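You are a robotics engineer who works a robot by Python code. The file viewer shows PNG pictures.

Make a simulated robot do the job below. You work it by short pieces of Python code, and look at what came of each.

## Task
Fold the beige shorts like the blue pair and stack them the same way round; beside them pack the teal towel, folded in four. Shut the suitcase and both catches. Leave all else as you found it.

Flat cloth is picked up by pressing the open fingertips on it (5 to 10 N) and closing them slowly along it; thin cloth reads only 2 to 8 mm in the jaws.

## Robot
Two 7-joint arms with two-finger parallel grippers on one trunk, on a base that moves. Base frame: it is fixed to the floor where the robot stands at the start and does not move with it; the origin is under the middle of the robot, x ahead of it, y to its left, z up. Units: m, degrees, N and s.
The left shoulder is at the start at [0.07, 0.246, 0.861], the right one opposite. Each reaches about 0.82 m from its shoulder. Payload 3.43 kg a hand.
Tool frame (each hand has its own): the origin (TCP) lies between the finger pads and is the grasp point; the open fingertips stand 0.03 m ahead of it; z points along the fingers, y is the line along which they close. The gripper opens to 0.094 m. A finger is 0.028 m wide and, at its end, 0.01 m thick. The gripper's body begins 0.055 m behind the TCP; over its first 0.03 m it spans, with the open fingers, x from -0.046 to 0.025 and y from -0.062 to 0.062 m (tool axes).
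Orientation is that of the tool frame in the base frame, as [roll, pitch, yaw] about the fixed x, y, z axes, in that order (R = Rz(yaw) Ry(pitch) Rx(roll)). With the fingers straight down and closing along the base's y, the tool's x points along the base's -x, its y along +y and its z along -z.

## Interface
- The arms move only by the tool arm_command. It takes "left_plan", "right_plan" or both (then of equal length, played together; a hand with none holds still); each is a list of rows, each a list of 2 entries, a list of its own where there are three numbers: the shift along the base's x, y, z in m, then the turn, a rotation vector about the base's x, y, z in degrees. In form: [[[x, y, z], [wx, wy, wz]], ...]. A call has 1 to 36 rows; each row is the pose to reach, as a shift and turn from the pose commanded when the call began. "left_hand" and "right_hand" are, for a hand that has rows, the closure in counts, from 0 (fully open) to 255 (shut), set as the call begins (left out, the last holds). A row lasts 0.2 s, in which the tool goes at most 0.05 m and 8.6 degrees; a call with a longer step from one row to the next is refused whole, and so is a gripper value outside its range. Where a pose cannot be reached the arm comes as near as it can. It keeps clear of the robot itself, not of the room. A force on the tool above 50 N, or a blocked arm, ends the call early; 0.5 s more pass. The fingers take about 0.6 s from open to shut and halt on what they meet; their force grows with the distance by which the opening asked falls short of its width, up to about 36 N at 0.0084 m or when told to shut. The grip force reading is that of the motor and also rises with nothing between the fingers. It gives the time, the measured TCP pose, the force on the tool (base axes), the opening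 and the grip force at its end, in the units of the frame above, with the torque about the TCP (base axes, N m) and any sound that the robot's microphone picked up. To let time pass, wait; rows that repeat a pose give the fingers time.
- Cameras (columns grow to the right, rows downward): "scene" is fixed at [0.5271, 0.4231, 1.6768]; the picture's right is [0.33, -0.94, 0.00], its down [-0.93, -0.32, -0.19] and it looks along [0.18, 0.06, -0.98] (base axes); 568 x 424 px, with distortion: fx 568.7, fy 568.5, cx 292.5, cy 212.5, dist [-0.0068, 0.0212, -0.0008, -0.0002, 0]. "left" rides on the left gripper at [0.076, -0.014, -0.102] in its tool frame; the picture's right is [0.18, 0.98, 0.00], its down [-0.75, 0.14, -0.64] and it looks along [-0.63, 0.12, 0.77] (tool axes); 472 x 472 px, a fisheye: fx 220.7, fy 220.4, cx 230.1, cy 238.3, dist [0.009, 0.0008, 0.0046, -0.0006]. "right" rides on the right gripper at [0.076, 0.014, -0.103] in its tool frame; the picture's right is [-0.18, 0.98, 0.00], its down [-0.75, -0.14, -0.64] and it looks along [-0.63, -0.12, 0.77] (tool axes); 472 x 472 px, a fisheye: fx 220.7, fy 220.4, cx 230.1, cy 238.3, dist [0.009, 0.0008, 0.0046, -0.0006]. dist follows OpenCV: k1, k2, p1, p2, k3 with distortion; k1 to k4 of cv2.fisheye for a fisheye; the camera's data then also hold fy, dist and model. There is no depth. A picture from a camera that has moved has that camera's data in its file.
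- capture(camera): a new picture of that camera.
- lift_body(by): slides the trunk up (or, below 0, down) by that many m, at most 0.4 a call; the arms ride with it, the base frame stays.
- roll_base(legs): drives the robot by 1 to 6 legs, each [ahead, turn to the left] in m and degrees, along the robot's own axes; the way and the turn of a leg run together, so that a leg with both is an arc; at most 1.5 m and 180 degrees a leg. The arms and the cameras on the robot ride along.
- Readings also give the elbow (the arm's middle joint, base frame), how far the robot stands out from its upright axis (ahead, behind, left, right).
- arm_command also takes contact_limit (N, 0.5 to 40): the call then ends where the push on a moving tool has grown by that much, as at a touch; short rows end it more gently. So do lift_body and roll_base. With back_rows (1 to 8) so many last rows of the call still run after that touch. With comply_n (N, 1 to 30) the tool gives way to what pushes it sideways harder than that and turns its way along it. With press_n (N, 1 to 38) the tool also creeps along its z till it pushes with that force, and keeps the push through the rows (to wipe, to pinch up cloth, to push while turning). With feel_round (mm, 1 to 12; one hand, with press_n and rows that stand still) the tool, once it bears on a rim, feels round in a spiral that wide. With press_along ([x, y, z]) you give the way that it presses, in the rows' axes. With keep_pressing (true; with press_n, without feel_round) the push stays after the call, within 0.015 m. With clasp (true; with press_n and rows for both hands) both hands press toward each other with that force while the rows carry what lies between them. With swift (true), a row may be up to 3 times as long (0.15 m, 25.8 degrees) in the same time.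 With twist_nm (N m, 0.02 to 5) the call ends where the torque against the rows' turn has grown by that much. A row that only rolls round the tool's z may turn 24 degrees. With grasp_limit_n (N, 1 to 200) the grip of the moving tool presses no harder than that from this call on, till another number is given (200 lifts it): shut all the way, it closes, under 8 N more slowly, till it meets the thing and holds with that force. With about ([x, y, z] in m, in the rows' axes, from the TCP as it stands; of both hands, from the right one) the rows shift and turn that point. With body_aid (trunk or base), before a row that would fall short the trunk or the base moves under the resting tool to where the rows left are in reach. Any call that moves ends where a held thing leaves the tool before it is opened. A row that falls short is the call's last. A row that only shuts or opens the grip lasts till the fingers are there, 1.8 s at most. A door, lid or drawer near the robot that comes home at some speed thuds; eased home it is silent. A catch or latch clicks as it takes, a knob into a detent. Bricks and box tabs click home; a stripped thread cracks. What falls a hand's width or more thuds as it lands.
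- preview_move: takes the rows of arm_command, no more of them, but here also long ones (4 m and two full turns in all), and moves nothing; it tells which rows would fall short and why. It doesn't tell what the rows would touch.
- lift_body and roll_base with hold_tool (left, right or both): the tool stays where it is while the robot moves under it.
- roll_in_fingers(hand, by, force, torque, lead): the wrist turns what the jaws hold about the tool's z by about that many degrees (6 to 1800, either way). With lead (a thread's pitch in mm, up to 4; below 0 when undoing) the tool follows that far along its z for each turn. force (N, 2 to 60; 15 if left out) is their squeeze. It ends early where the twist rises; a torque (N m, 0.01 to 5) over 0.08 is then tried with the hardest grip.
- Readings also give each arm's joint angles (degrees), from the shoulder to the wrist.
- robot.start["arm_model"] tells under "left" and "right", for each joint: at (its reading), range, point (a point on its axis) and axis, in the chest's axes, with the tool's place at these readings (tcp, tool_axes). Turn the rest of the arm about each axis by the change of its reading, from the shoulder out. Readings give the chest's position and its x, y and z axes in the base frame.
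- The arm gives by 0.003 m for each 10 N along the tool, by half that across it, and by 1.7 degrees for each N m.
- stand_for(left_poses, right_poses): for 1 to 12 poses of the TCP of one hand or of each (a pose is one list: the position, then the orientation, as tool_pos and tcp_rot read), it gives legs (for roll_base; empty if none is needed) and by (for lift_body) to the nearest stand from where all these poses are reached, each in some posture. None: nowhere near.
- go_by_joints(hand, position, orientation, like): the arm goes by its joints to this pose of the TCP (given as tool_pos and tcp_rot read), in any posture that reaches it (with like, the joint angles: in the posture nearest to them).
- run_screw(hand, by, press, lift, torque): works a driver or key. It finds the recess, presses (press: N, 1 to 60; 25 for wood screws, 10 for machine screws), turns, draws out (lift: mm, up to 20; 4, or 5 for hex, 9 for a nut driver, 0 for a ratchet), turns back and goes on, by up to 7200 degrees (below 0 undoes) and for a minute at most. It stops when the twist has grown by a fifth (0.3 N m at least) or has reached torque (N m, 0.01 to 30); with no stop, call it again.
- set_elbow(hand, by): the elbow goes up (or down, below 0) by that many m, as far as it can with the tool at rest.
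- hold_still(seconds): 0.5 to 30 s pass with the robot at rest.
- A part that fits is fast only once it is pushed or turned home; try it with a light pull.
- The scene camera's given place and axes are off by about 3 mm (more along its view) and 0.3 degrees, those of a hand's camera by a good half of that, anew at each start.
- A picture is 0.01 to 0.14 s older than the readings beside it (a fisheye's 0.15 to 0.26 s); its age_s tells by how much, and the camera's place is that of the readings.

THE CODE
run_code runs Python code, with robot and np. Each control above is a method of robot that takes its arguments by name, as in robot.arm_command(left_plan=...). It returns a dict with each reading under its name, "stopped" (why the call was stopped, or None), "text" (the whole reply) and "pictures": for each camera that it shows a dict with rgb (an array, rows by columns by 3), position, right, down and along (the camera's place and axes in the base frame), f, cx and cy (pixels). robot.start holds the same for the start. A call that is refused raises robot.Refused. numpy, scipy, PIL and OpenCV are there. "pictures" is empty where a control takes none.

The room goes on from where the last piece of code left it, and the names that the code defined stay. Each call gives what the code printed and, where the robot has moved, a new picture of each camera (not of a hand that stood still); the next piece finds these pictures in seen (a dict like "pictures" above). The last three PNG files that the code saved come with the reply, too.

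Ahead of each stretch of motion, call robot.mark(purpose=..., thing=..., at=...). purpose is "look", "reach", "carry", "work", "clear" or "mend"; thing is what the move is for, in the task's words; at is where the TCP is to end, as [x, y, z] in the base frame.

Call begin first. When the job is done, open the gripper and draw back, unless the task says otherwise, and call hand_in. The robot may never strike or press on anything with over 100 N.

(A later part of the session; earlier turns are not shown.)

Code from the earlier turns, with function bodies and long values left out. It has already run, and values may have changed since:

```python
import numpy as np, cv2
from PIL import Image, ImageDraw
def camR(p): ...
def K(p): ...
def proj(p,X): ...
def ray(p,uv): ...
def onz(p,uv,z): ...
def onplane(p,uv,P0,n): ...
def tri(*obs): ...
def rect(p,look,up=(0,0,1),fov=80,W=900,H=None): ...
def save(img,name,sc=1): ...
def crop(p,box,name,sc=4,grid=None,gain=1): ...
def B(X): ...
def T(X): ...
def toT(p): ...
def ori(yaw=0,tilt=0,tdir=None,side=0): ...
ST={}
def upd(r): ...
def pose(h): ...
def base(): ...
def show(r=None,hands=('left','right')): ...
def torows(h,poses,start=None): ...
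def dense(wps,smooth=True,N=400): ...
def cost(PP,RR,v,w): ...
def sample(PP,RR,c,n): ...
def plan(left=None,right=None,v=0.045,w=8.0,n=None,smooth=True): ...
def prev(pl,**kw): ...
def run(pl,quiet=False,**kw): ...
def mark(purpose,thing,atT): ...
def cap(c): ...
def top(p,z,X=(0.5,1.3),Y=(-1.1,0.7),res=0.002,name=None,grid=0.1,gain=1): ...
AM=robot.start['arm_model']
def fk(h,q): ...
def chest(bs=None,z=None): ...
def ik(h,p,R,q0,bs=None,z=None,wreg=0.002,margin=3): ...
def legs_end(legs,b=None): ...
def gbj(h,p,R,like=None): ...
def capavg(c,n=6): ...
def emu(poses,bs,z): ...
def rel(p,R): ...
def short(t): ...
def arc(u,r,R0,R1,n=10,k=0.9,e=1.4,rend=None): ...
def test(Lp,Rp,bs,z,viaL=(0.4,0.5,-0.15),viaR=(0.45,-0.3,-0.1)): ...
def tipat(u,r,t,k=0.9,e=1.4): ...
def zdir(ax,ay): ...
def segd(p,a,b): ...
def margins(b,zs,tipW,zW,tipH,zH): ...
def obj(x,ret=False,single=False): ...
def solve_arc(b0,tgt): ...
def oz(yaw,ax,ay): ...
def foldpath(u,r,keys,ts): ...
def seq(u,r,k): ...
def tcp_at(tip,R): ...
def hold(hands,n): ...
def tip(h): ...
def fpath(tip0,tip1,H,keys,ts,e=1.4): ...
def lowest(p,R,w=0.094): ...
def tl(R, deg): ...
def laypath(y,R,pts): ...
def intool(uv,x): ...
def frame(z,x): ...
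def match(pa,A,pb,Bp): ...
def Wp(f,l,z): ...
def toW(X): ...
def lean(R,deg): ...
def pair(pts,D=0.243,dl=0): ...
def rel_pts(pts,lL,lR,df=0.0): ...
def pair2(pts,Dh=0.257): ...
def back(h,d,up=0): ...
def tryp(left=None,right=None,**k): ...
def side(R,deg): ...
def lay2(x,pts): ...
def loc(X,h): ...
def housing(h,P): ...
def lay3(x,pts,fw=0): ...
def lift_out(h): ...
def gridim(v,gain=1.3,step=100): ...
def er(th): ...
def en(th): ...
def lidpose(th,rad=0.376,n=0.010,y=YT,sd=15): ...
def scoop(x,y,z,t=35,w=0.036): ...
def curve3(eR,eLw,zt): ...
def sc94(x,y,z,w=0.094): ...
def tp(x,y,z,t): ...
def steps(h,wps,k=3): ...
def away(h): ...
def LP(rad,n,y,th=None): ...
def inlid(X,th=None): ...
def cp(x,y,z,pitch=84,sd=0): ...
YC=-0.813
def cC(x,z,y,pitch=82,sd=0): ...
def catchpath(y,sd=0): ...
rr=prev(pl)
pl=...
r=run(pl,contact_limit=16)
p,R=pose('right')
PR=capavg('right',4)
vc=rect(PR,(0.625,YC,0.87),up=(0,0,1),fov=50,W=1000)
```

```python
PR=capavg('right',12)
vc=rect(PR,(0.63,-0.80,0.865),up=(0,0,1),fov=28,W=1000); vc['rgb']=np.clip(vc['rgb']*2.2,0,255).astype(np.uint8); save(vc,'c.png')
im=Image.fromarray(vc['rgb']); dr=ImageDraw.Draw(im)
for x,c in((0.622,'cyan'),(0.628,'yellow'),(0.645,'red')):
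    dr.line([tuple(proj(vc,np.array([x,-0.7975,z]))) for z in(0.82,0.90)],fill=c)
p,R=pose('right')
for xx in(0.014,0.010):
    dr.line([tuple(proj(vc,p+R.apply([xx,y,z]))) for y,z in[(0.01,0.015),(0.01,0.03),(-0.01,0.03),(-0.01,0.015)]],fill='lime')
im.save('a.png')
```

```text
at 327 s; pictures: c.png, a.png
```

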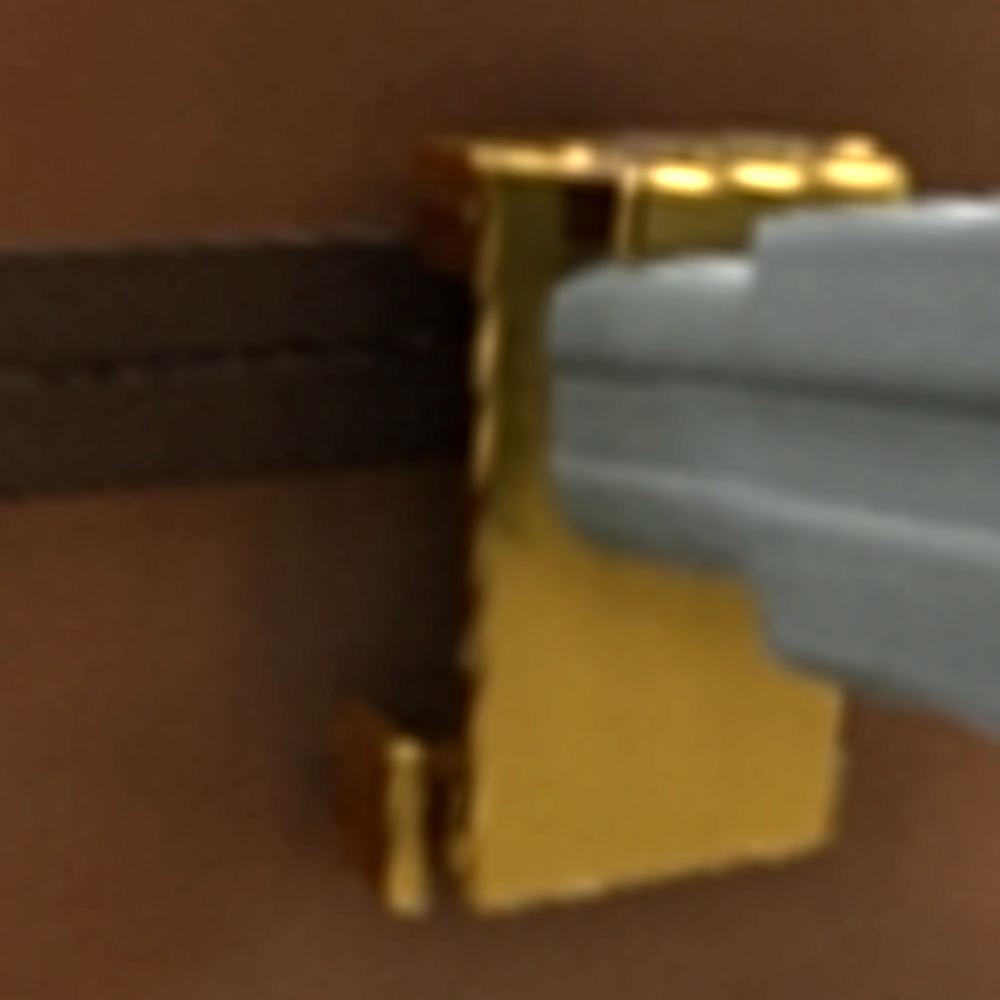

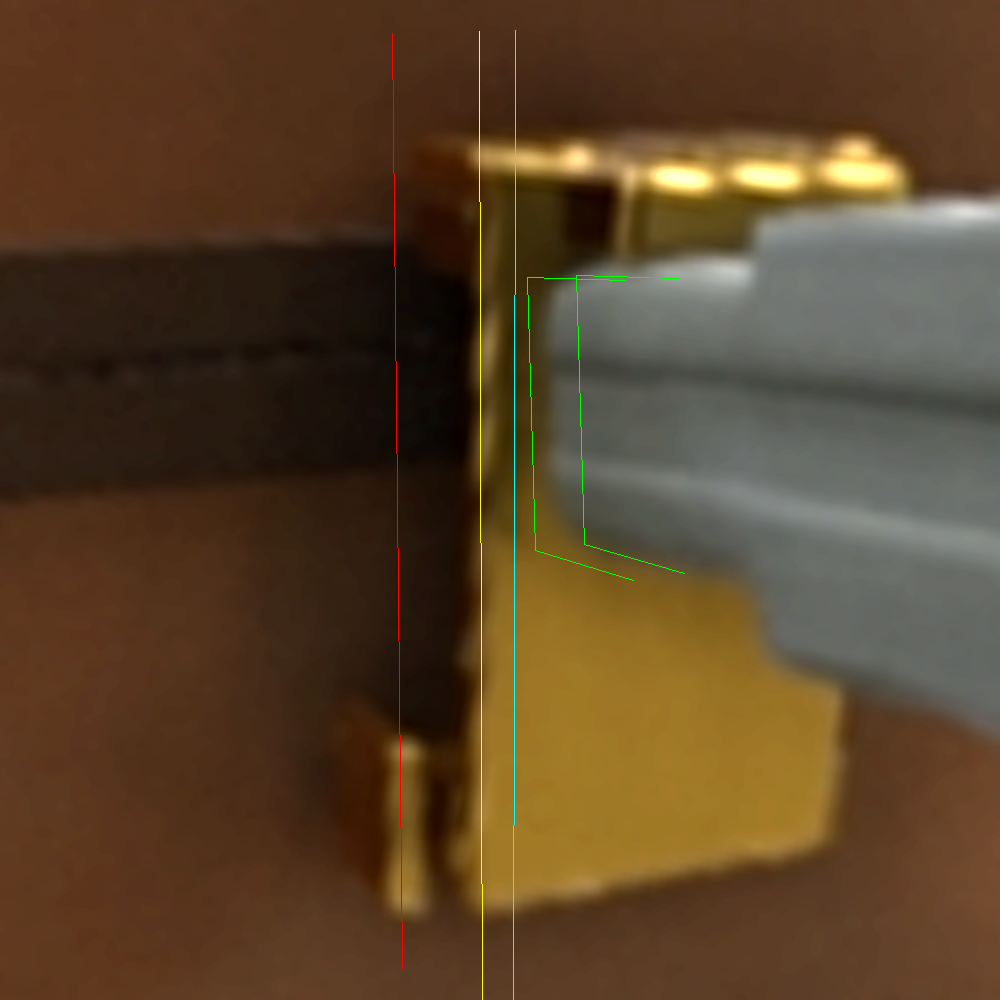

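```python
pl_,Rl=pose('left'); pr_,Rr=pose('right')
n=6
pl={'left':[(pl_+np.array([-0.004,0,-0.002])*(i+1)/n,Rl) for i in range(n)],'right':[(pr_+np.array([0.005,0,0])*(i+1)/n,Rr) for i in range(n)]}
r=run(pl,contact_limit=14)
p,R=pose('right'); print('C',p+R.apply([0,0.01,0.03]), ST['left_wrist_torque'])
def flapview(h,P,y,name='a.png'):
    vc=rect(P,(0.63,y+0.013,0.865),up=(0,0,1),fov=28,W=1000); vc['rgb']=np.clip(vc['rgb']*2.0,0,255).astype(np.uint8)
    im=Image.fromarray(vc['rgb']); dr=ImageDraw.Draw(im)
    for x,c in((0.622,'cyan'),(0.628,'yellow'),(0.645,'red')):
        for z0,z1 in((0.815,0.828),(0.895,0.905)): dr.line([tuple(proj(vc,np.array([x,y+0.0155,z]))) for z in(z0,z1)],fill=c)
    im.save(name); return vc
PR=capavg('right',8); vc=flapview('right',PR,YC)
```

```text
t 328.1 stopped: None
  | left joints allow a turn about the tool's z of: [70.0, -80.0]
  | right joints allow a turn about the tool's z of: [160.0, -180.0]
  | heard: click
  | stops so far: 1, the hardest at 67 N
left T [ 0.6078 -0.631   0.8926] z [ 0.97 -0.25  0.01] y [-0.01  0.    1.  ] F [18.6  1.   8.2] w 0.0058 gf 36.2 q [72.8, -6.6, 31.8, 98.5, -144.7, -138.1, 103.5] elb [ 0.55 -0.41  1.15]
right T [ 0.5962 -0.8139  0.8757] z [ 1.    0.01 -0.08] y [ 0.08 -0.    1.  ] F [-16.4  -6.    5.7] w 0.0 gf 24.9 q [155.6, 136.6, -40.4, 114.3, -105.3, 60.9, 8.8] elb [ 0.22 -1.04  1.05]
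base T [ 0.213 -0.611  0.85 ] chest z 1.2595 out [0.43, 0.27, 0.31, 0.51]
C [ 0.6269 -0.8138  0.8832] [-0.21, -0.13, 0.84]
at 328 s; pictures: scene, a.png
```

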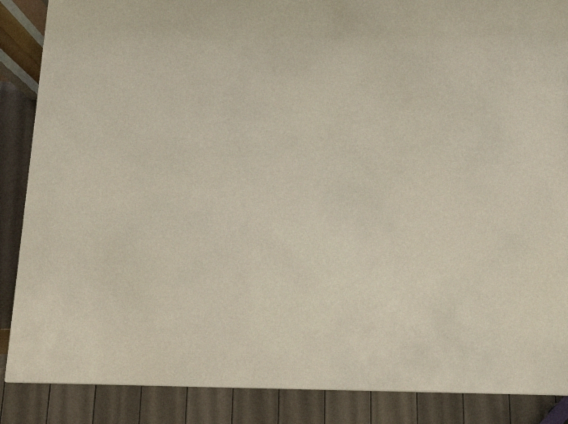

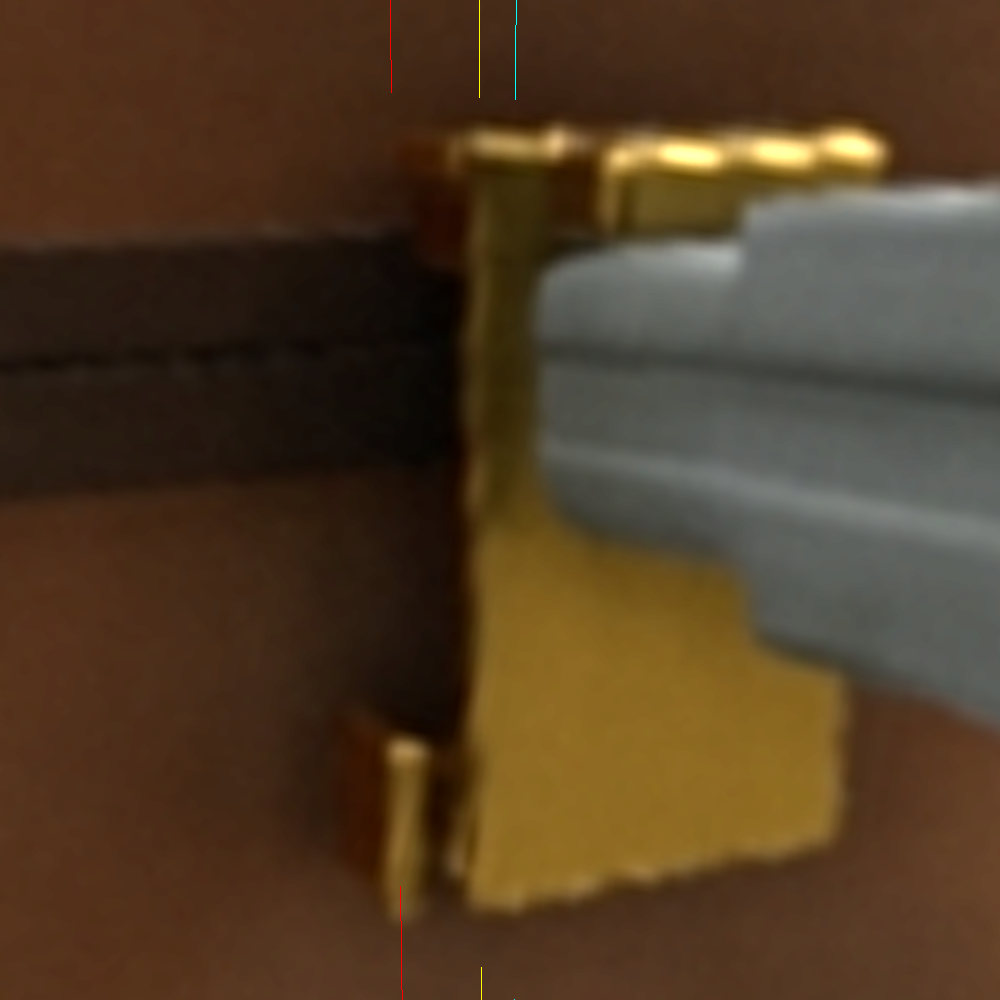

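```python
YL=-0.460
pl_,Rl=pose('left'); pr_,Rr=pose('right')
def tabpose(x,y,z,sd): R=tl(ori(-90,sd),90); return (tcp_at((x,y,z),R),R)
for sdl,sdr in[(0,-10),(0,-15),(8,-10),(0,0)]:
    Lw=[(pl_+[-0.035,0.006,0],Rl),(np.array([0.535,-0.55,0.86]),tl(ori(-90,8),86)),cC(0.555,0.822,YL,81,sdl)]
    Rw=[(pr_+[-0.035,0,0],Rr),tabpose(0.59,-0.73,0.888,sdr/2),tabpose(0.60,-0.640,0.893,sdr)]
    pl=plan(left=Lw,right=Rw,v=0.04,w=8)
    cpth=catchpath(YL,sdl)+[cC(0.63,0.883,YL,85,sdl)]
    full={'left':pl['left']+[pl['left'][-1]]+cpth,'right':pl['right']+[tabpose(0.634,-0.640,0.893,sdr)]*(1+len(cpth))}
    print(sdl,sdr,len(pl['left']),housing('right',full['right'][-1]).round(3)); prev(full)
```

```text
0 -10 6 [ 0.475 -0.572  0.907]
right hand would fall short: row 6, 7, 8, 9, 10, 11, 12, 13, 14, 15, 16 (row 6: joint 1, 2 at its end (1 is at the shoulder); short by 0.035 m and 2.0 degrees; the last pose is in reach with the trunk moved by -0.1 m; with body_aid the robot looks for a place from which the rows are in reach)
0 -15 6 [ 0.469 -0.586  0.907]
right hand would fall short: row 6, 7, 8, 9, 10, 11, 12, 13, 14, 15, 16 (row 6: joint 1, 2 at its end (1 is at the shoulder); short by 0.017 m and 1.0 degrees; the last pose is in reach with the trunk moved by -0.05 m; with body_aid the robot looks for a place from which the rows are in reach)
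8 -10 6 [ 0.475 -0.572  0.907]
right hand would fall short: row 6, 7, 8, 9, 10, 11, 12, 13, 14, 15, 16 (row 6: joint 1, 2 at its end (1 is at the shoulder); short by 0.035 m and 2.0 degrees; the last pose is in reach with the trunk moved by -0.1 m; with body_aid the robot looks for a place from which the rows are in reach)
0 0 6 [ 0.489 -0.545  0.907]
right hand would fall short: row 5, 6, 7, 8, 9, 10, 11, 12, 13, 14, 15, 16 (row 5: joint 1, 2 at its end (1 is at the shoulder); short by 0.03 m and 0.0 degrees; the last pose is in reach with the trunk moved by -0.15 m; with body_aid the robot looks for a place from which the rows are in reach)
at 328 s; pictures: scene
```

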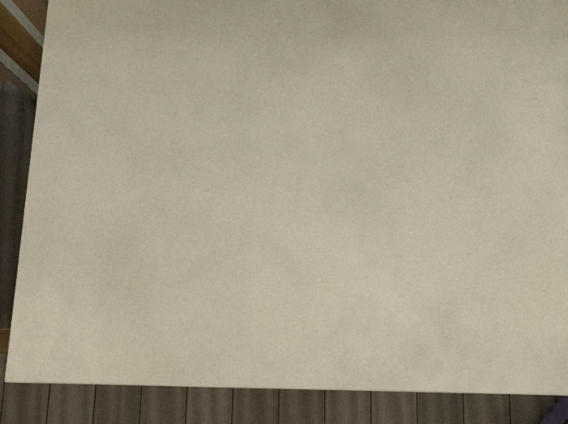

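```python
for sdl,sdr,yt in[(0,-20,-0.645),(0,-25,-0.642),(0,-30,-0.640)]:
    Lw=[(pl_+[-0.035,0.006,0],Rl),(np.array([0.535,-0.55,0.86]),tl(ori(-90,8),86)),cC(0.555,0.822,YL,81,sdl)]
    Rw=[(pr_+[-0.035,0,0],Rr),tabpose(0.595,-0.73,0.888,sdr*0.7),tabpose(0.605,yt-0.012,0.893,sdr)]
    pl=plan(left=Lw,right=Rw,v=0.04,w=8)
    cpth=catchpath(YL,sdl)+[cC(0.63,0.883,YL,85,sdl)]
    full={'left':pl['left']+[pl['left'][-1]]+cpth,'right':pl['right']+[tabpose(0.634,yt,0.893,sdr)]*(1+len(cpth))}
    print(sdl,sdr,len(pl['left']),housing('right',full['right'][-1]).round(3)); prev(full)
    for h in full:
        q=ST[h+'_joint angles']
        for p,R in full[h]: q,e1,e2,el=ik(h,p,R,q)
        print(h,q,e1,el)
print(AM['right']['range'])
```

```text
0 -20 6 [ 0.465 -0.605  0.907]
right hand would fall short: row 7, 8, 9, 10, 11, 12, 13, 14, 15, 16 (row 7: joint 1, 2 at its end (1 is at the shoulder); short by 0.014 m and 0.0 degrees; the last pose is in reach with the trunk moved by -0.05 m; with body_aid the robot looks for a place from which the rows are in reach)
left [  71.3   19.3   29.3  111.6 -147.2 -146.5  112. ] 0.0 [ 0.53 -0.28  1.15]
right [ 167.   144.   -52.5  112.4 -107.9   43.8   10.4] 0.0165 [ 0.25 -1.01  1.01]
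0 -25 6 [ 0.462 -0.617  0.907]
right hand would fall short: row 7, 8, 9, 10, 11, 12, 13, 14, 15, 16 (row 7: joint 1, 2 at its end (1 is at the shoulder); short by 0.004 m and 0.0 degrees; the last pose is in reach with the trunk moved by -0.05 m; with body_aid the robot looks for a place from which the rows are in reach)
left [  71.3   19.3   29.3  111.6 -147.2 -146.5  112. ] 0.0 [ 0.53 -0.28  1.15]
right [ 167.   144.   -50.8  111.5 -110.7   38.1   16.6] 0.0114 [ 0.25 -1.01  1.01]
0 -30 6 [ 0.461 -0.63   0.907]
every row is in reach
left [  71.3   19.3   29.3  111.6 -147.2 -146.5  112. ] 0.0 [ 0.53 -0.28  1.15]
right [ 167.   144.   -48.7  110.5 -115.7   32.1   25.2] 0.0065 [ 0.25 -1.01  1.01]
[[-66.0, 170.0], [-23.0, 147.0], [-147.0, 147.0], [2.0, 144.0], [-164.0, 164.0], [-164.0, 164.0], [-172.0, 172.0]]
at 328 s; pictures: scene
```

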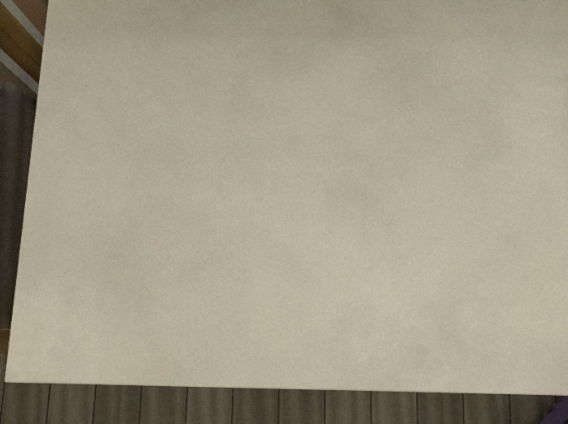

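```python
pl_,Rl=pose('left'); pr_,Rr=pose('right')
mark('clear','right catch',pr_+[-0.04,0,0])
r=run({'left':[(pl_+[0.002,0,0.001],Rl),(pl_+[0.004,0,0.003],Rl)],'right':[(pr_+[-0.012,0,-0.001],Rr),(pr_+[-0.032,0,-0.001],Rr)]})
PR=capavg('right',6); vc=flapview('right',PR,YC,'b.png')
pl_,Rl=pose('left')
mark('clear','suitcase lid',pl_+[-0.035,0.009,0])
r=run({'left':[(pl_+[-0.008,0.002,0],Rl),(pl_+[-0.035,0.009,0],Rl)]},left_hand=185,quiet=True)
pl=plan(left=[(np.array([0.538,-0.55,0.862]),tl(ori(-90,8),86)),cC(0.555,0.822,YL,81)],right=[tabpose(0.595,-0.73,0.888,-21),tabpose(0.605,-0.657,0.893,-30)],v=0.04,w=8)
rr=prev(pl)
if 'every row is in reach' in rr['text']:
    mark('reach','left catch',pl['left'][-1][0])
    r=run(pl,left_hand=255,right_hand=170)
    PL=capavg('left',5); PR=capavg('right',5)
    va=rect(PL,(0.615,YL,0.85),up=(0,0,1),fov=50,W=1000); va['rgb']=np.clip(va['rgb']*1.7,0,255).astype(np.uint8); save(va,'a.png')
    vc=rect(PR,(0.63,-0.64,0.885),up=(0,0,1),fov=50,W=1000); vc['rgb']=np.clip(vc['rgb']*1.9,0,255).astype(np.uint8); save(vc,'c.png')
```

```text
t 329.4 stopped: None
  | left joints allow a turn about the tool's z of: [290.0, -80.0]
  | right joints allow a turn about the tool's z of: [160.0, -180.0]
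  | stops so far: 1, the hardest at 67 N
left T [ 0.6078 -0.631   0.8927] z [ 0.97 -0.25  0.01] y [-0.01 -0.    1.  ] F [ 6.4 -0.2  1.3] w 0.0058 gf 35.8 q [72.8, -6.5, 31.9, 98.9, -144.6, -138.4, 103.4] elb [ 0.55 -0.41  1.15]
right T [ 0.5729 -0.8129  0.8741] z [ 1.    0.   -0.09] y [ 0.09 -0.    1.  ] F [ 3.3 -1.3  0.6] w 0.0 gf 25.7 q [152.1, 135.5, -41.1, 115.8, -108.9, 64.0, 9.0] elb [ 0.2  -1.05  1.05]
base T [ 0.213 -0.611  0.85 ] chest z 1.2594 out [0.43, 0.27, 0.31, 0.51]
every row is in reach
t 333.2 stopped: None
  | left joints allow a turn about the tool's z of: [300.0, -60.0]
  | right joints allow a turn about the tool's z of: [150.0, -200.0]
  | stops so far: 1, the hardest at 67 N
left T [ 0.5235 -0.459   0.8165] z [ 0.99  0.01 -0.15] y [0.15 0.   0.99] F [ 0.7 -3.3 -2.4] w 0.0 gf 28.1 q [55.3, 20.1, 31.3, 105.2, -148.3, -153.6, 116.5] elb [ 0.49 -0.28  1.08]
right T [ 0.5796 -0.6715  0.8926] z [0.87 0.5  0.01] y [-0.01 -0.    1.  ] F [ 2.9 -1.7 -0.3] w 0.031 gf 0.1 q [165.8, 140.2, -51.9, 111.9, -119.3, 39.1, 25.2] elb [ 0.25 -1.02  1.02]
base T [ 0.213 -0.611  0.85 ] chest z 1.259 out [0.4, 0.27, 0.4, 0.49]
at 333 s; pictures: scene, right, left, b.png, a.png, c.png
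```

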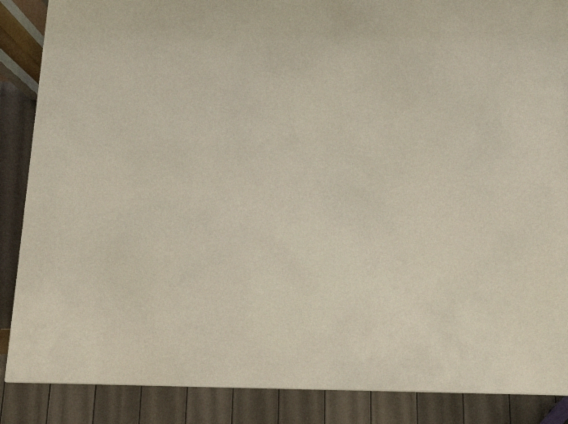

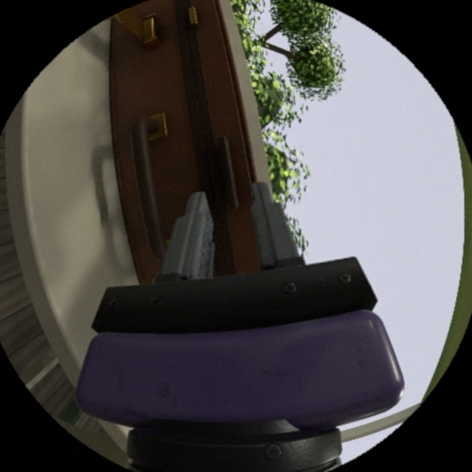

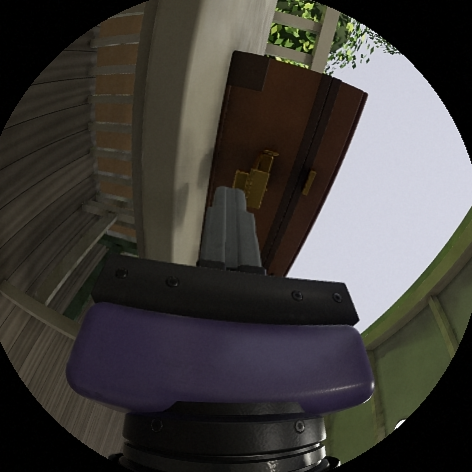

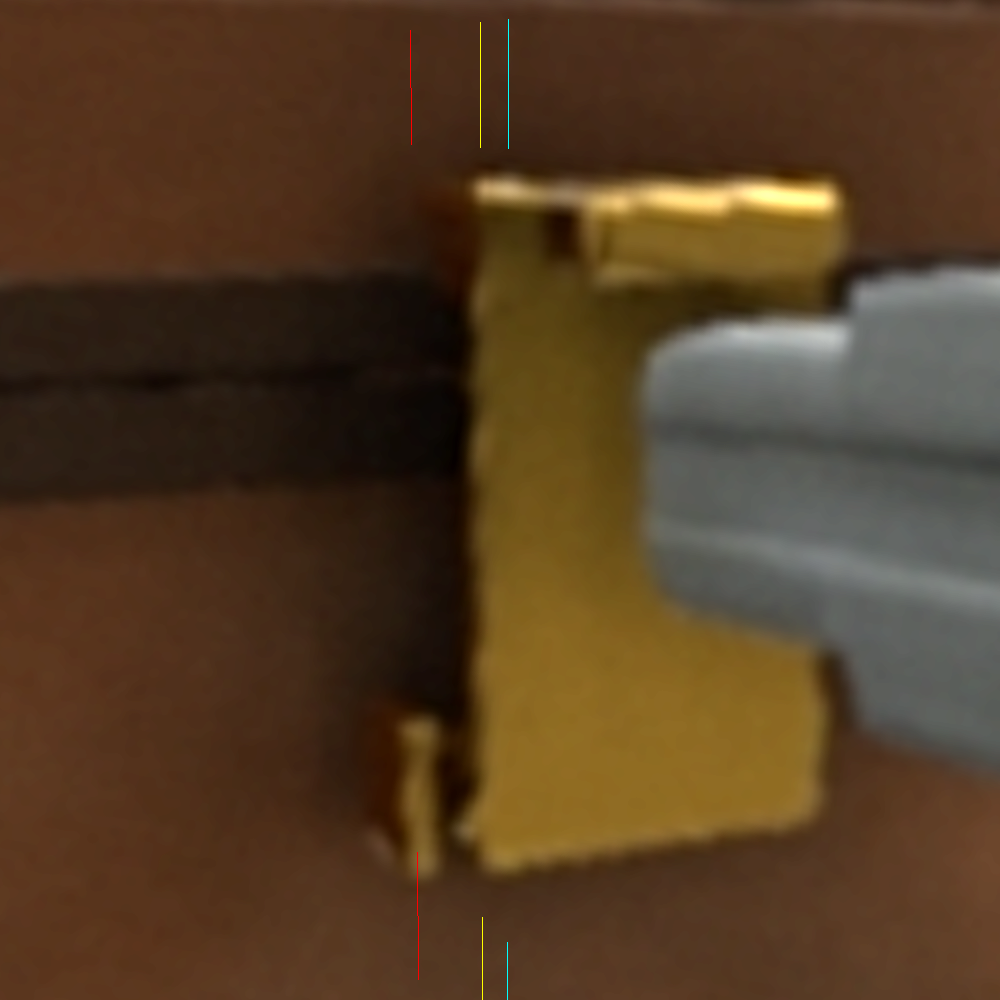

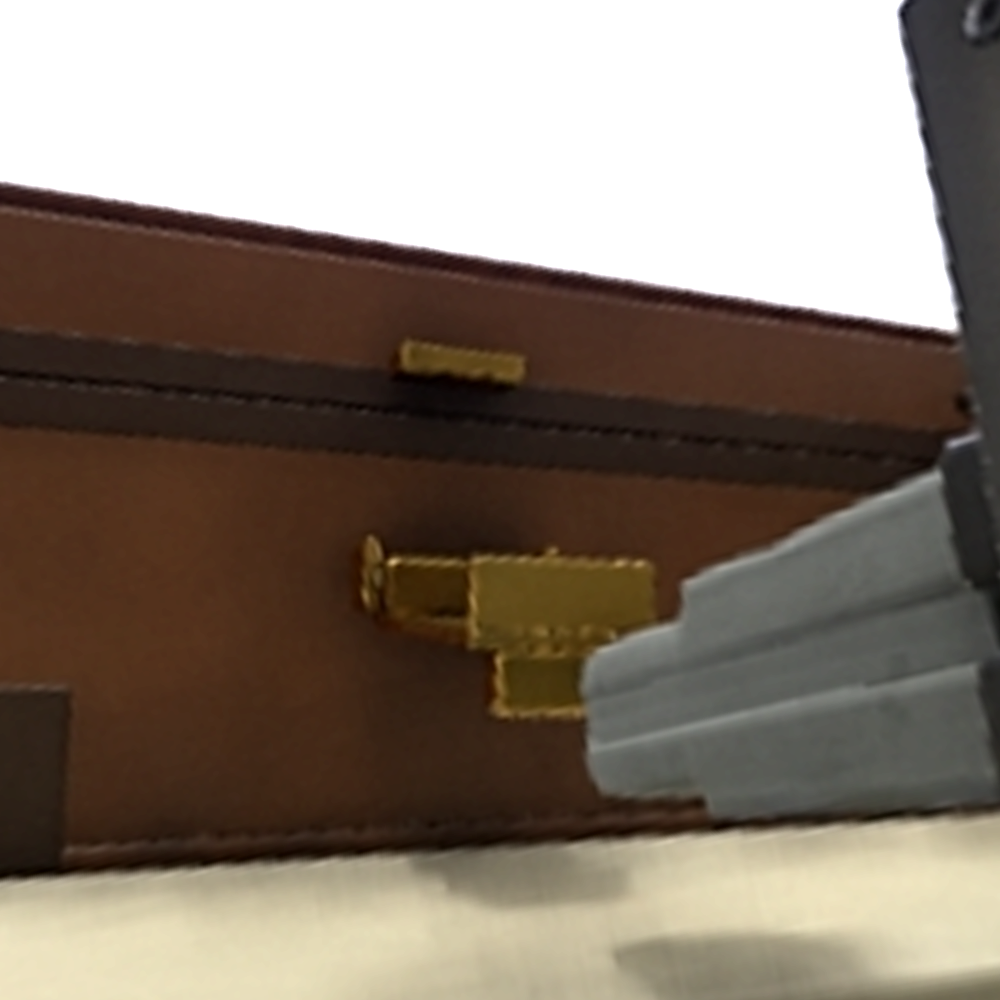

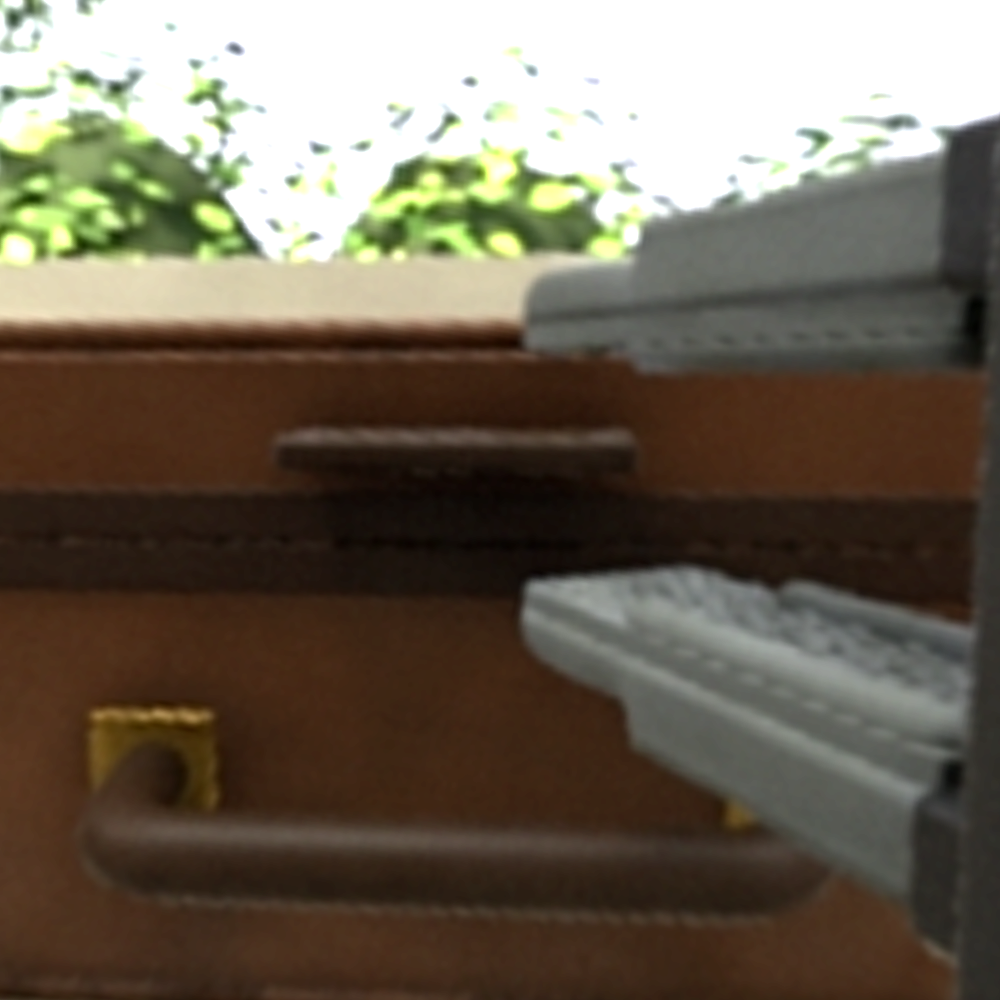

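```python
v2=rect(PR,(0.615,YL,0.85),up=(0,0,1),fov=36,W=900); v2['rgb']=np.clip(v2['rgb']*2.2,0,255).astype(np.uint8); save(v2,'b.png')
for X0 in(0.578,0.582):
    print(X0,[(nm,onplane(va,uv,(X0,0,0),(1,0,0)).round(4).tolist()) for nm,uv in[('lipTL',(472,558)),('lipTR',(653,562)),('thumbBL',(497,715))]])
for X0 in(0.630,0.634):
    print(X0,[(nm,onplane(va,uv,(X0,0,0),(1,0,0)).round(4).tolist()) for nm,uv in[('kTL',(403,342)),('kBR',(524,385)),('brT',(372,537)),('brB',(372,610))]])
print('tab',[onplane(vc,uv,(0.625,0,0),(1,0,0)).round(4) for uv in[(277,455),(636,462)]])
```

```text
0.578 [('lipTL', [0.578, -0.4408, 0.8346]), ('lipTR', [0.578, -0.4731, 0.835]), ('thumbBL', [0.578, -0.445, 0.8103])]
0.582 [('lipTL', [0.582, -0.4422, 0.835]), ('lipTR', [0.582, -0.4753, 0.8354]), ('thumbBL', [0.582, -0.4465, 0.8101])]
0.63 [('kTL', [0.63, -0.444, 0.8847]), ('kBR', [0.63, -0.4715, 0.8781]), ('brT', [0.63, -0.4381, 0.8433]), ('brB', [0.63, -0.4384, 0.8287])]
0.634 [('kTL', [0.634, -0.4452, 0.886]), ('kBR', [0.634, -0.4732, 0.8792]), ('brT', [0.634, -0.4392, 0.8438]), ('brB', [0.634, -0.4394, 0.8289])]
tab [array([ 0.625 , -0.6037,  0.8927]), array([ 0.625 , -0.6622,  0.8919])]
at 333 s; pictures: b.png
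```

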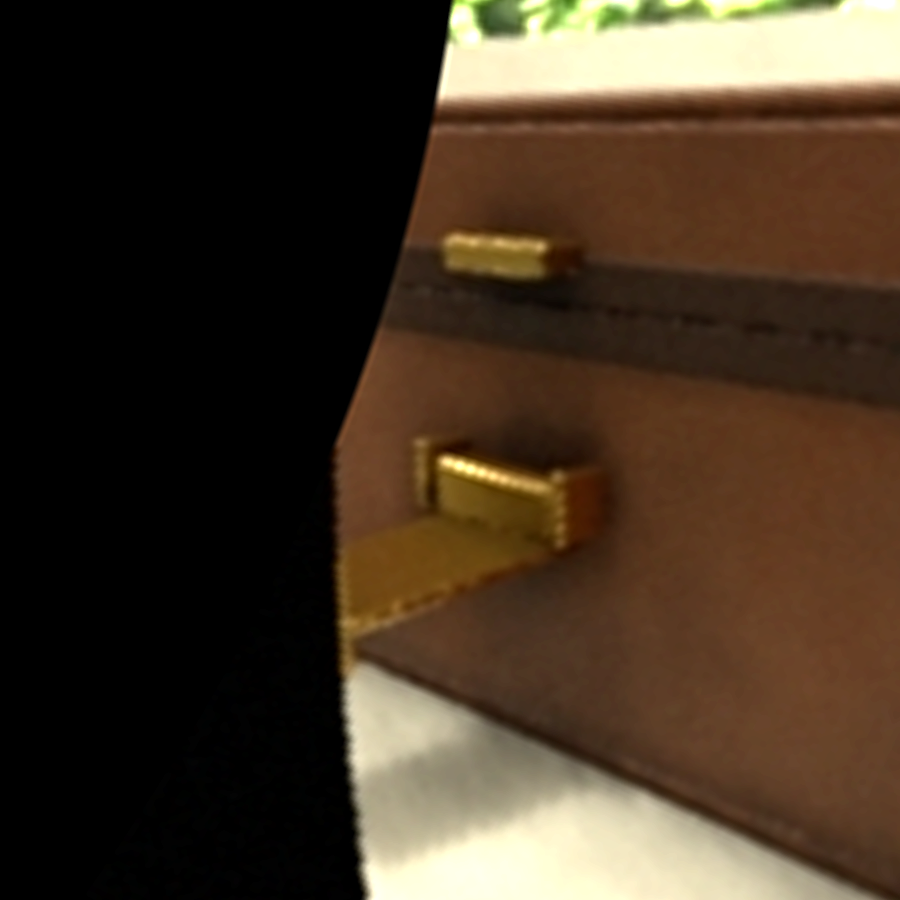

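```python
for nm,a,b in[('kTL',(403,342),(446,236)),('kTR',(524,356),(546,240)),('brT',(372,540),(420,440)),('knuckle',(390,560),(442,458))]:
    print(nm,*tri((va,a),(v2,b)))
print([onplane(vc,uv,(0.643,0,0),(1,0,0)).round(4) for uv in[(90,710),(216,710),(450,545)]])
```

```text
kTL [ 0.6287 -0.4433  0.8864] [10.1, 10.7]
kTR [ 0.6296 -0.4709  0.8868] [10.6, 12.7]
brT [ 0.6268 -0.4367  0.8444] [10.6, 10.2]
knuckle [ 0.6291 -0.4411  0.8409] [11.0, 10.8]
[array([ 0.643 , -0.5607,  0.8425]), array([ 0.643 , -0.5853,  0.8432]), array([ 0.643 , -0.6298,  0.8752])]
at 333 s; pictures: none, as the robot has not moved
```

```python
YL=-0.457
off=np.array([0.001,0,-0.002])
cpth=[(p+off,R) for p,R in catchpath(YL)]
g=tabpose(0.634,-0.641,0.8925,-30); pr_,Rr=pose('right')
pl={'left':cpth[:2],'right':[((pr_+g[0])/2,g[1]),g]}
mark('reach','left catch',cpth[1][0])
r=run(pl)
if r['stopped'] is None:
    pl={'left':cpth[2:],'right':[pose('right')]*len(cpth[2:])}
    mark('work','left catch',cC(0.624,0.882,YL,85)[0])
    r=run(pl,right_hand=255)
    PL=capavg('left',5); PR=capavg('right',5)
    va=rect(PL,(0.615,YL,0.87),up=(0,0,1),fov=50,W=1000); va['rgb']=np.clip(va['rgb']*1.7,0,255).astype(np.uint8); save(va,'a.png')
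    vc=rect(PR,(0.63,-0.64,0.885),up=(0,0,1),fov=50,W=1000); vc['rgb']=np.clip(vc['rgb']*1.9,0,255).astype(np.uint8); save(vc,'c.png')
```

```text
t 334.2 stopped: None
  | left joints allow a turn about the tool's z of: [190.0, -70.0]
  | right joints allow a turn about the tool's z of: [150.0, -200.0]
  | stops so far: 1, the hardest at 67 N
left T [ 0.5473 -0.457   0.8021] z [ 0.99 -0.   -0.17] y [0.17 0.   0.99] F [ 0.5 -3.  -2.6] w 0.0 gf 27.9 q [58.8, 16.0, 27.7, 101.6, -147.8, -145.8, 115.8] elb [ 0.51 -0.29  1.09]
right T [ 0.6081 -0.6562  0.8932] z [0.86 0.5  0.  ] y [ 0. -0.  1.] F [ 2.4 -1.4 -0.5] w 0.031 gf 0.0 q [169.9, 144.2, -51.4, 108.9, -115.0, 34.4, 24.4] elb [ 0.26 -1.01  1.01]
base T [ 0.213 -0.611  0.85 ] chest z 1.259 out [0.43, 0.27, 0.38, 0.47]
t 335.9 stopped: None
  | left joints allow a turn about the tool's z of: [310.0, -70.0]
  | right joints allow a turn about the tool's z of: [150.0, -200.0]
  | stops so far: 1, the hardest at 67 N
left T [ 0.5775 -0.4576  0.8675] z [ 1.    0.01 -0.09] y [0.09 0.   1.  ] F [-0.3 -3.5 -3.3] w 0.0 gf 27.2 q [67.3, 21.3, 30.4, 111.9, -147.4, -150.7, 113.4] elb [ 0.52 -0.27  1.13]
right T [ 0.6086 -0.6561  0.8931] z [0.86 0.5  0.  ] y [ 0. -0.  1.] F [ 2.7 -1.2 -0.5] w 0.0058 gf 35.8 q [169.9, 144.1, -51.4, 109.0, -114.9, 34.4, 24.4] elb [ 0.26 -1.01  1.01]
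base T [ 0.213 -0.611  0.85 ] chest z 1.259 out [0.43, 0.27, 0.41, 0.47]
at 336 s; pictures: scene, right, left, a.png, c.png
```

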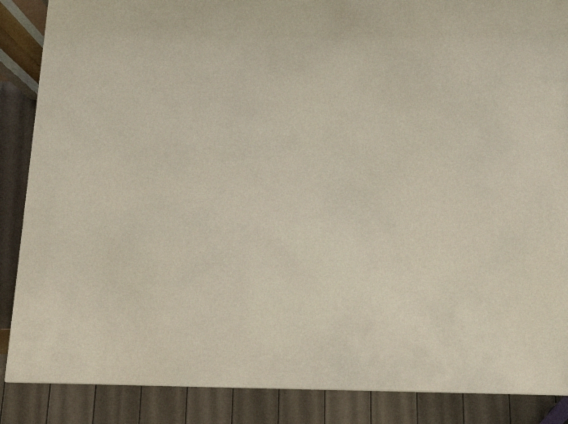

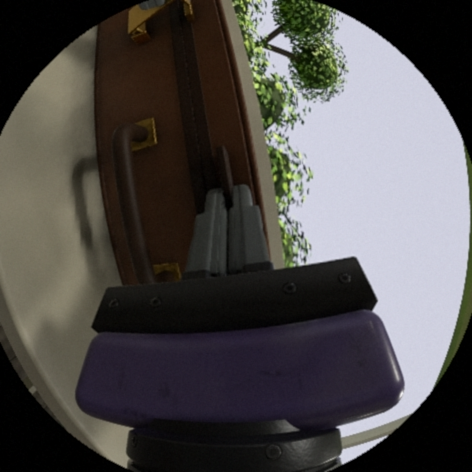

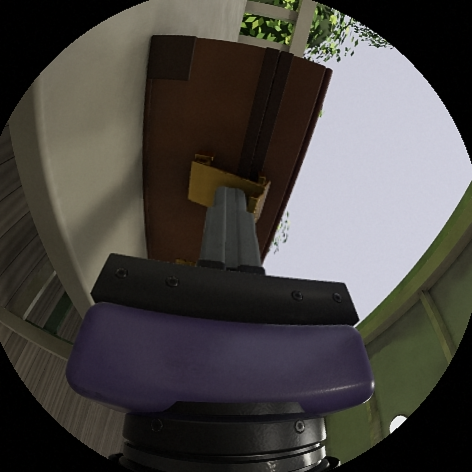

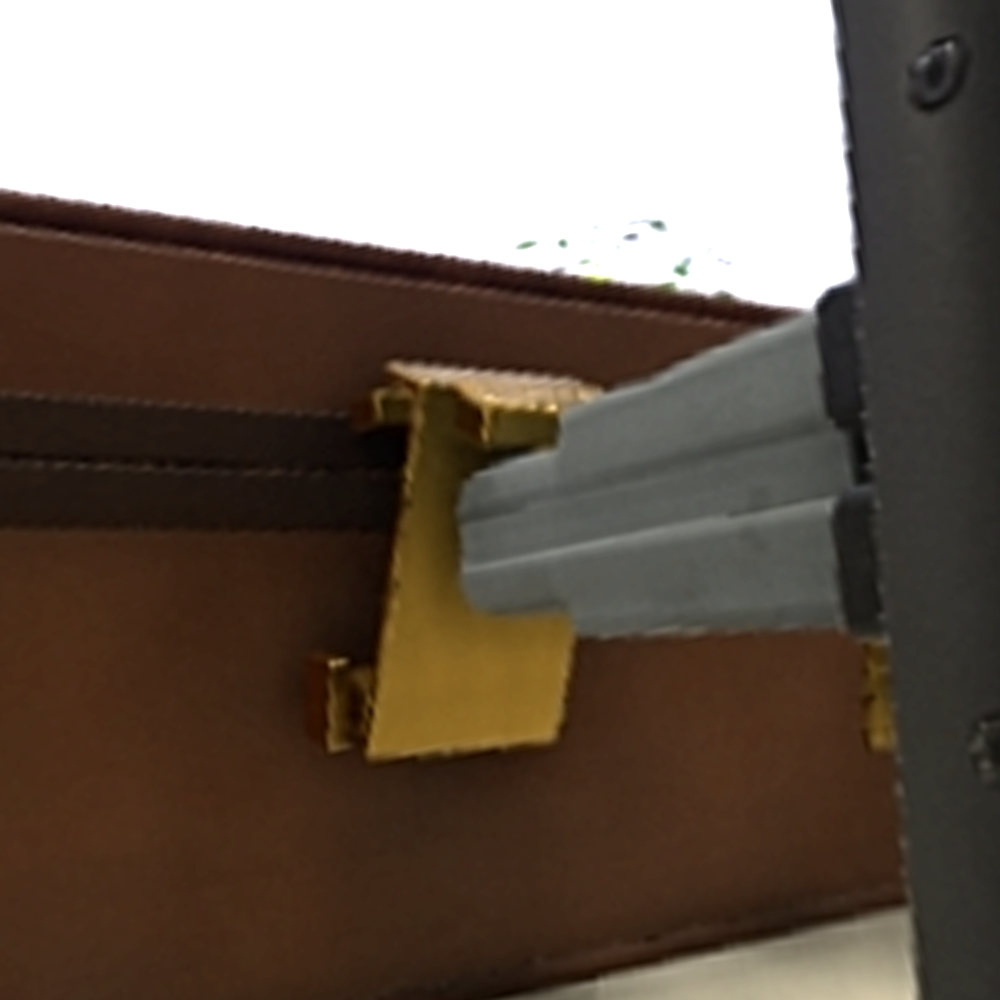

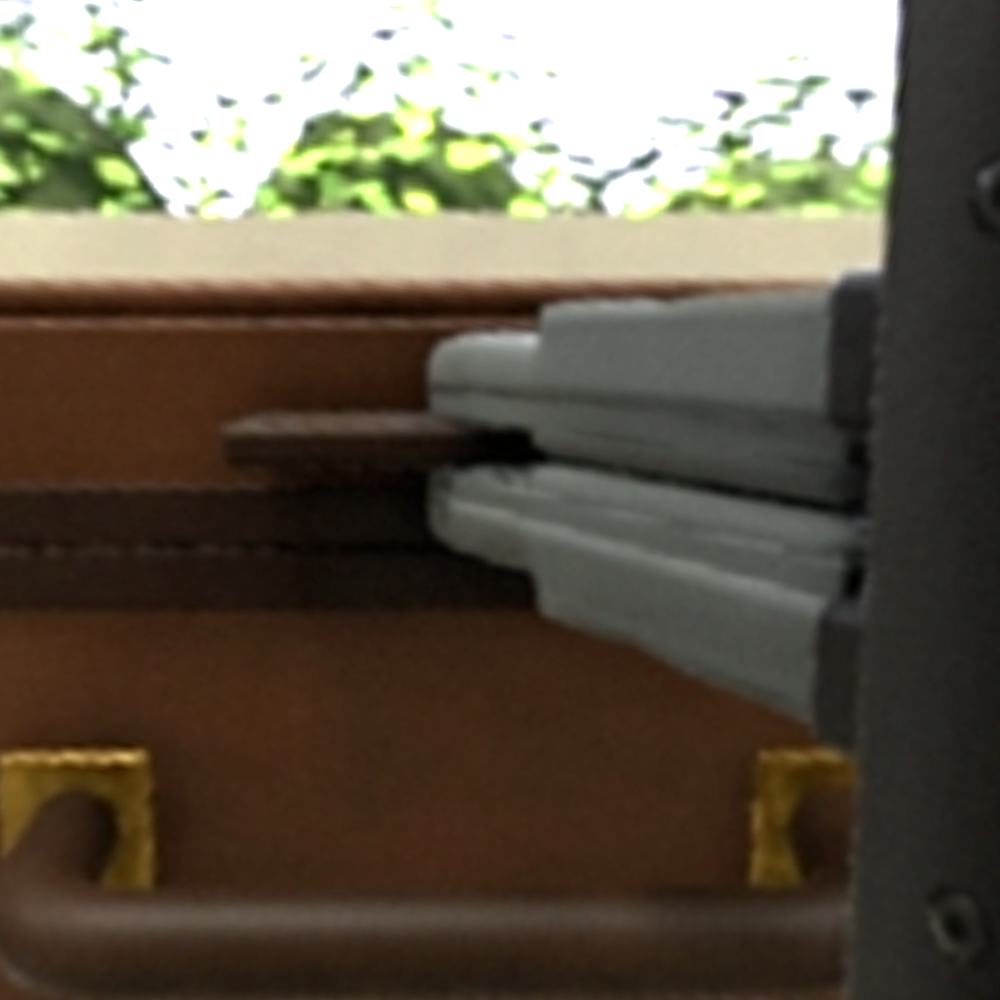

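```python
pr_,Rr=pose('right')
Ls=[cC(x,z,YL,85) for x,z in[(0.613,0.878),(0.618,0.880),(0.622,0.881),(0.625,0.881),(0.628,0.881),(0.630,0.881),(0.632,0.881)]]
Rs=[(pr_+np.array([dx,0,dz]),Rr) for dx,dz in[(0,-0.001),(0,-0.002),(-0.001,-0.002),(-0.002,-0.002),(-0.0035,-0.0025),(-0.005,-0.003),(-0.006,-0.003)]]
r=run({'left':Ls,'right':Rs},contact_limit=26)
p,R=pose('left'); print('C',p+R.apply([0,0.01,0.03]))
PL=capavg('left',8); va=flapview('left',PL,YL)
```

```text
t 337.7 stopped: None
  | left joints allow a turn about the tool's z of: [320.0, -70.0]
  | right joints allow a turn about the tool's z of: [150.0, -200.0]
  | stops so far: 1, the hardest at 67 N
left T [ 0.5929 -0.4559  0.8732] z [ 1.   -0.   -0.09] y [0.09 0.   1.  ] F [-19.7  -4.   -2.8] w 0.0 gf 28.0 q [70.7, 20.1, 28.9, 112.0, -147.4, -147.5, 112.8] elb [ 0.53 -0.27  1.14]
right T [ 0.6114 -0.6554  0.893 ] z [0.87 0.49 0.  ] y [-0. -0.  1.] F [22.7  2.4  3. ] w 0.0058 gf 35.8 q [169.9, 144.9, -51.1, 108.5, -114.7, 34.7, 23.8] elb [ 0.26 -1.    1.01]
base T [ 0.213 -0.611  0.85 ] chest z 1.259 out [0.43, 0.27, 0.4, 0.47]
C [ 0.6237 -0.456   0.8805]
at 338 s; pictures: scene, left, a.png
```

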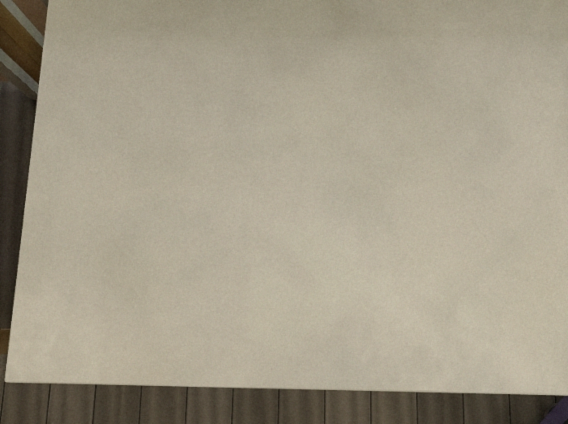

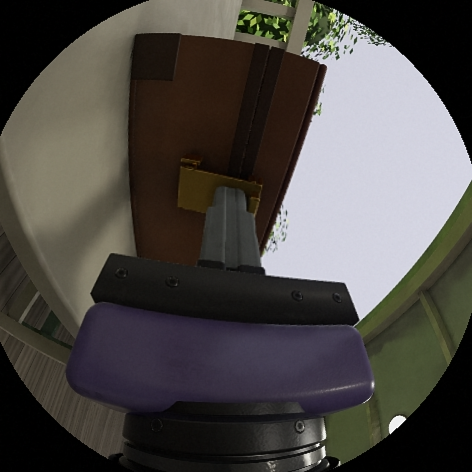

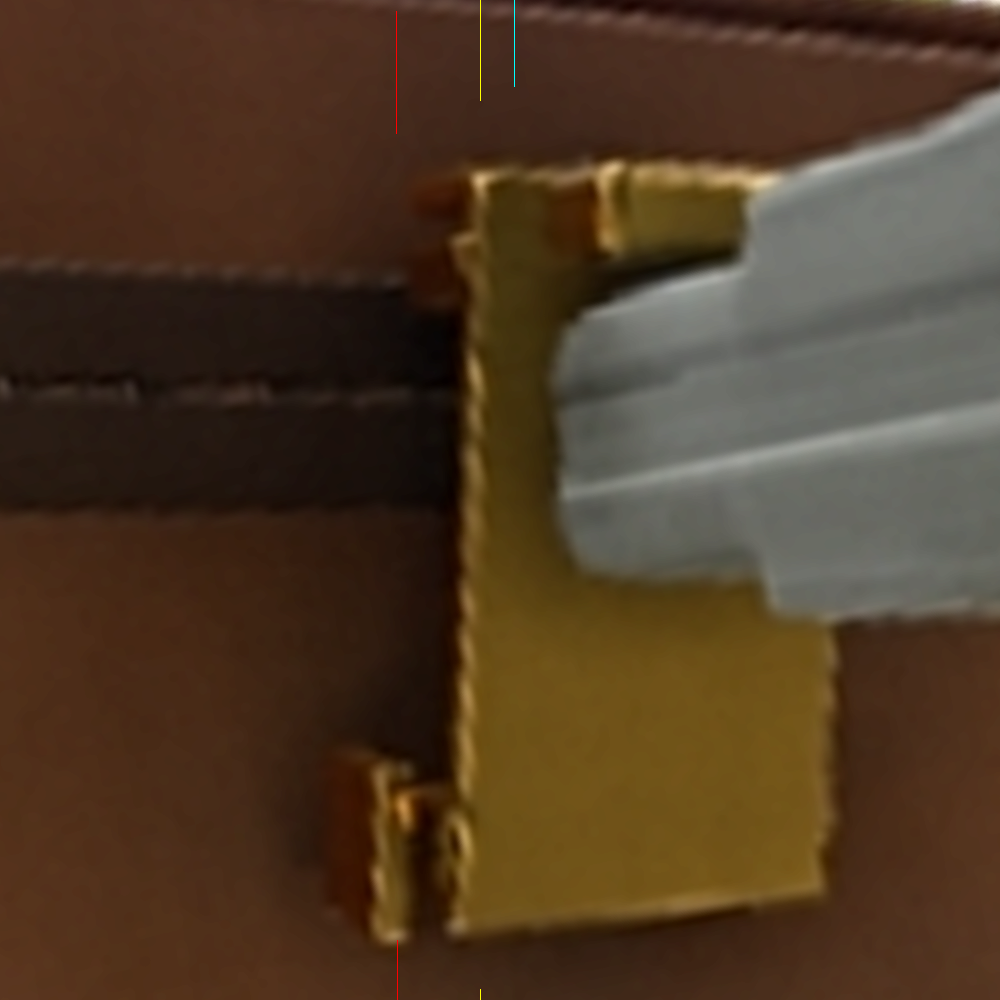

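```python
pl_,Rl=pose('left'); pr_,Rr=pose('right'); n=6
pl={'right':[(pr_+np.array([-0.005,0,-0.002])*(i+1)/n,Rr) for i in range(n)],'left':[(pl_+np.array([0.005,0,0.001])*(i+1)/n,Rl) for i in range(n)]}
r=run(pl,contact_limit=14)
p,R=pose('left'); print('C',p+R.apply([0,0.01,0.03]))
PL=capavg('left',8); va=flapview('left',PL,YL)
```

```text
t 339.2 stopped: None
  | left joints allow a turn about the tool's z of: [320.0, -70.0]
  | right joints allow a turn about the tool's z of: [150.0, -200.0]
  | stops so far: 1, the hardest at 67 N
right T [ 0.6054 -0.6563  0.8929] z [0.88 0.48 0.  ] y [-0. -0.  1.] F [22.1  0.5  8. ] w 0.0058 gf 36.2 q [168.9, 145.0, -51.1, 108.9, -115.2, 35.8, 22.8] elb [ 0.26 -1.    1.01]
left T [ 0.5957 -0.4565  0.8733] z [ 1.   -0.01 -0.09] y [0.09 0.   1.  ] F [-23.   -2.9  -5.3] w 0.0 gf 27.9 q [71.7, 19.4, 28.0, 111.9, -147.7, -146.1, 112.7] elb [ 0.53 -0.28  1.15]
base T [ 0.213 -0.611  0.85 ] chest z 1.259 out [0.42, 0.27, 0.4, 0.47]
C [ 0.6265 -0.4568  0.8805]
at 339 s; pictures: scene, right, a.png
```

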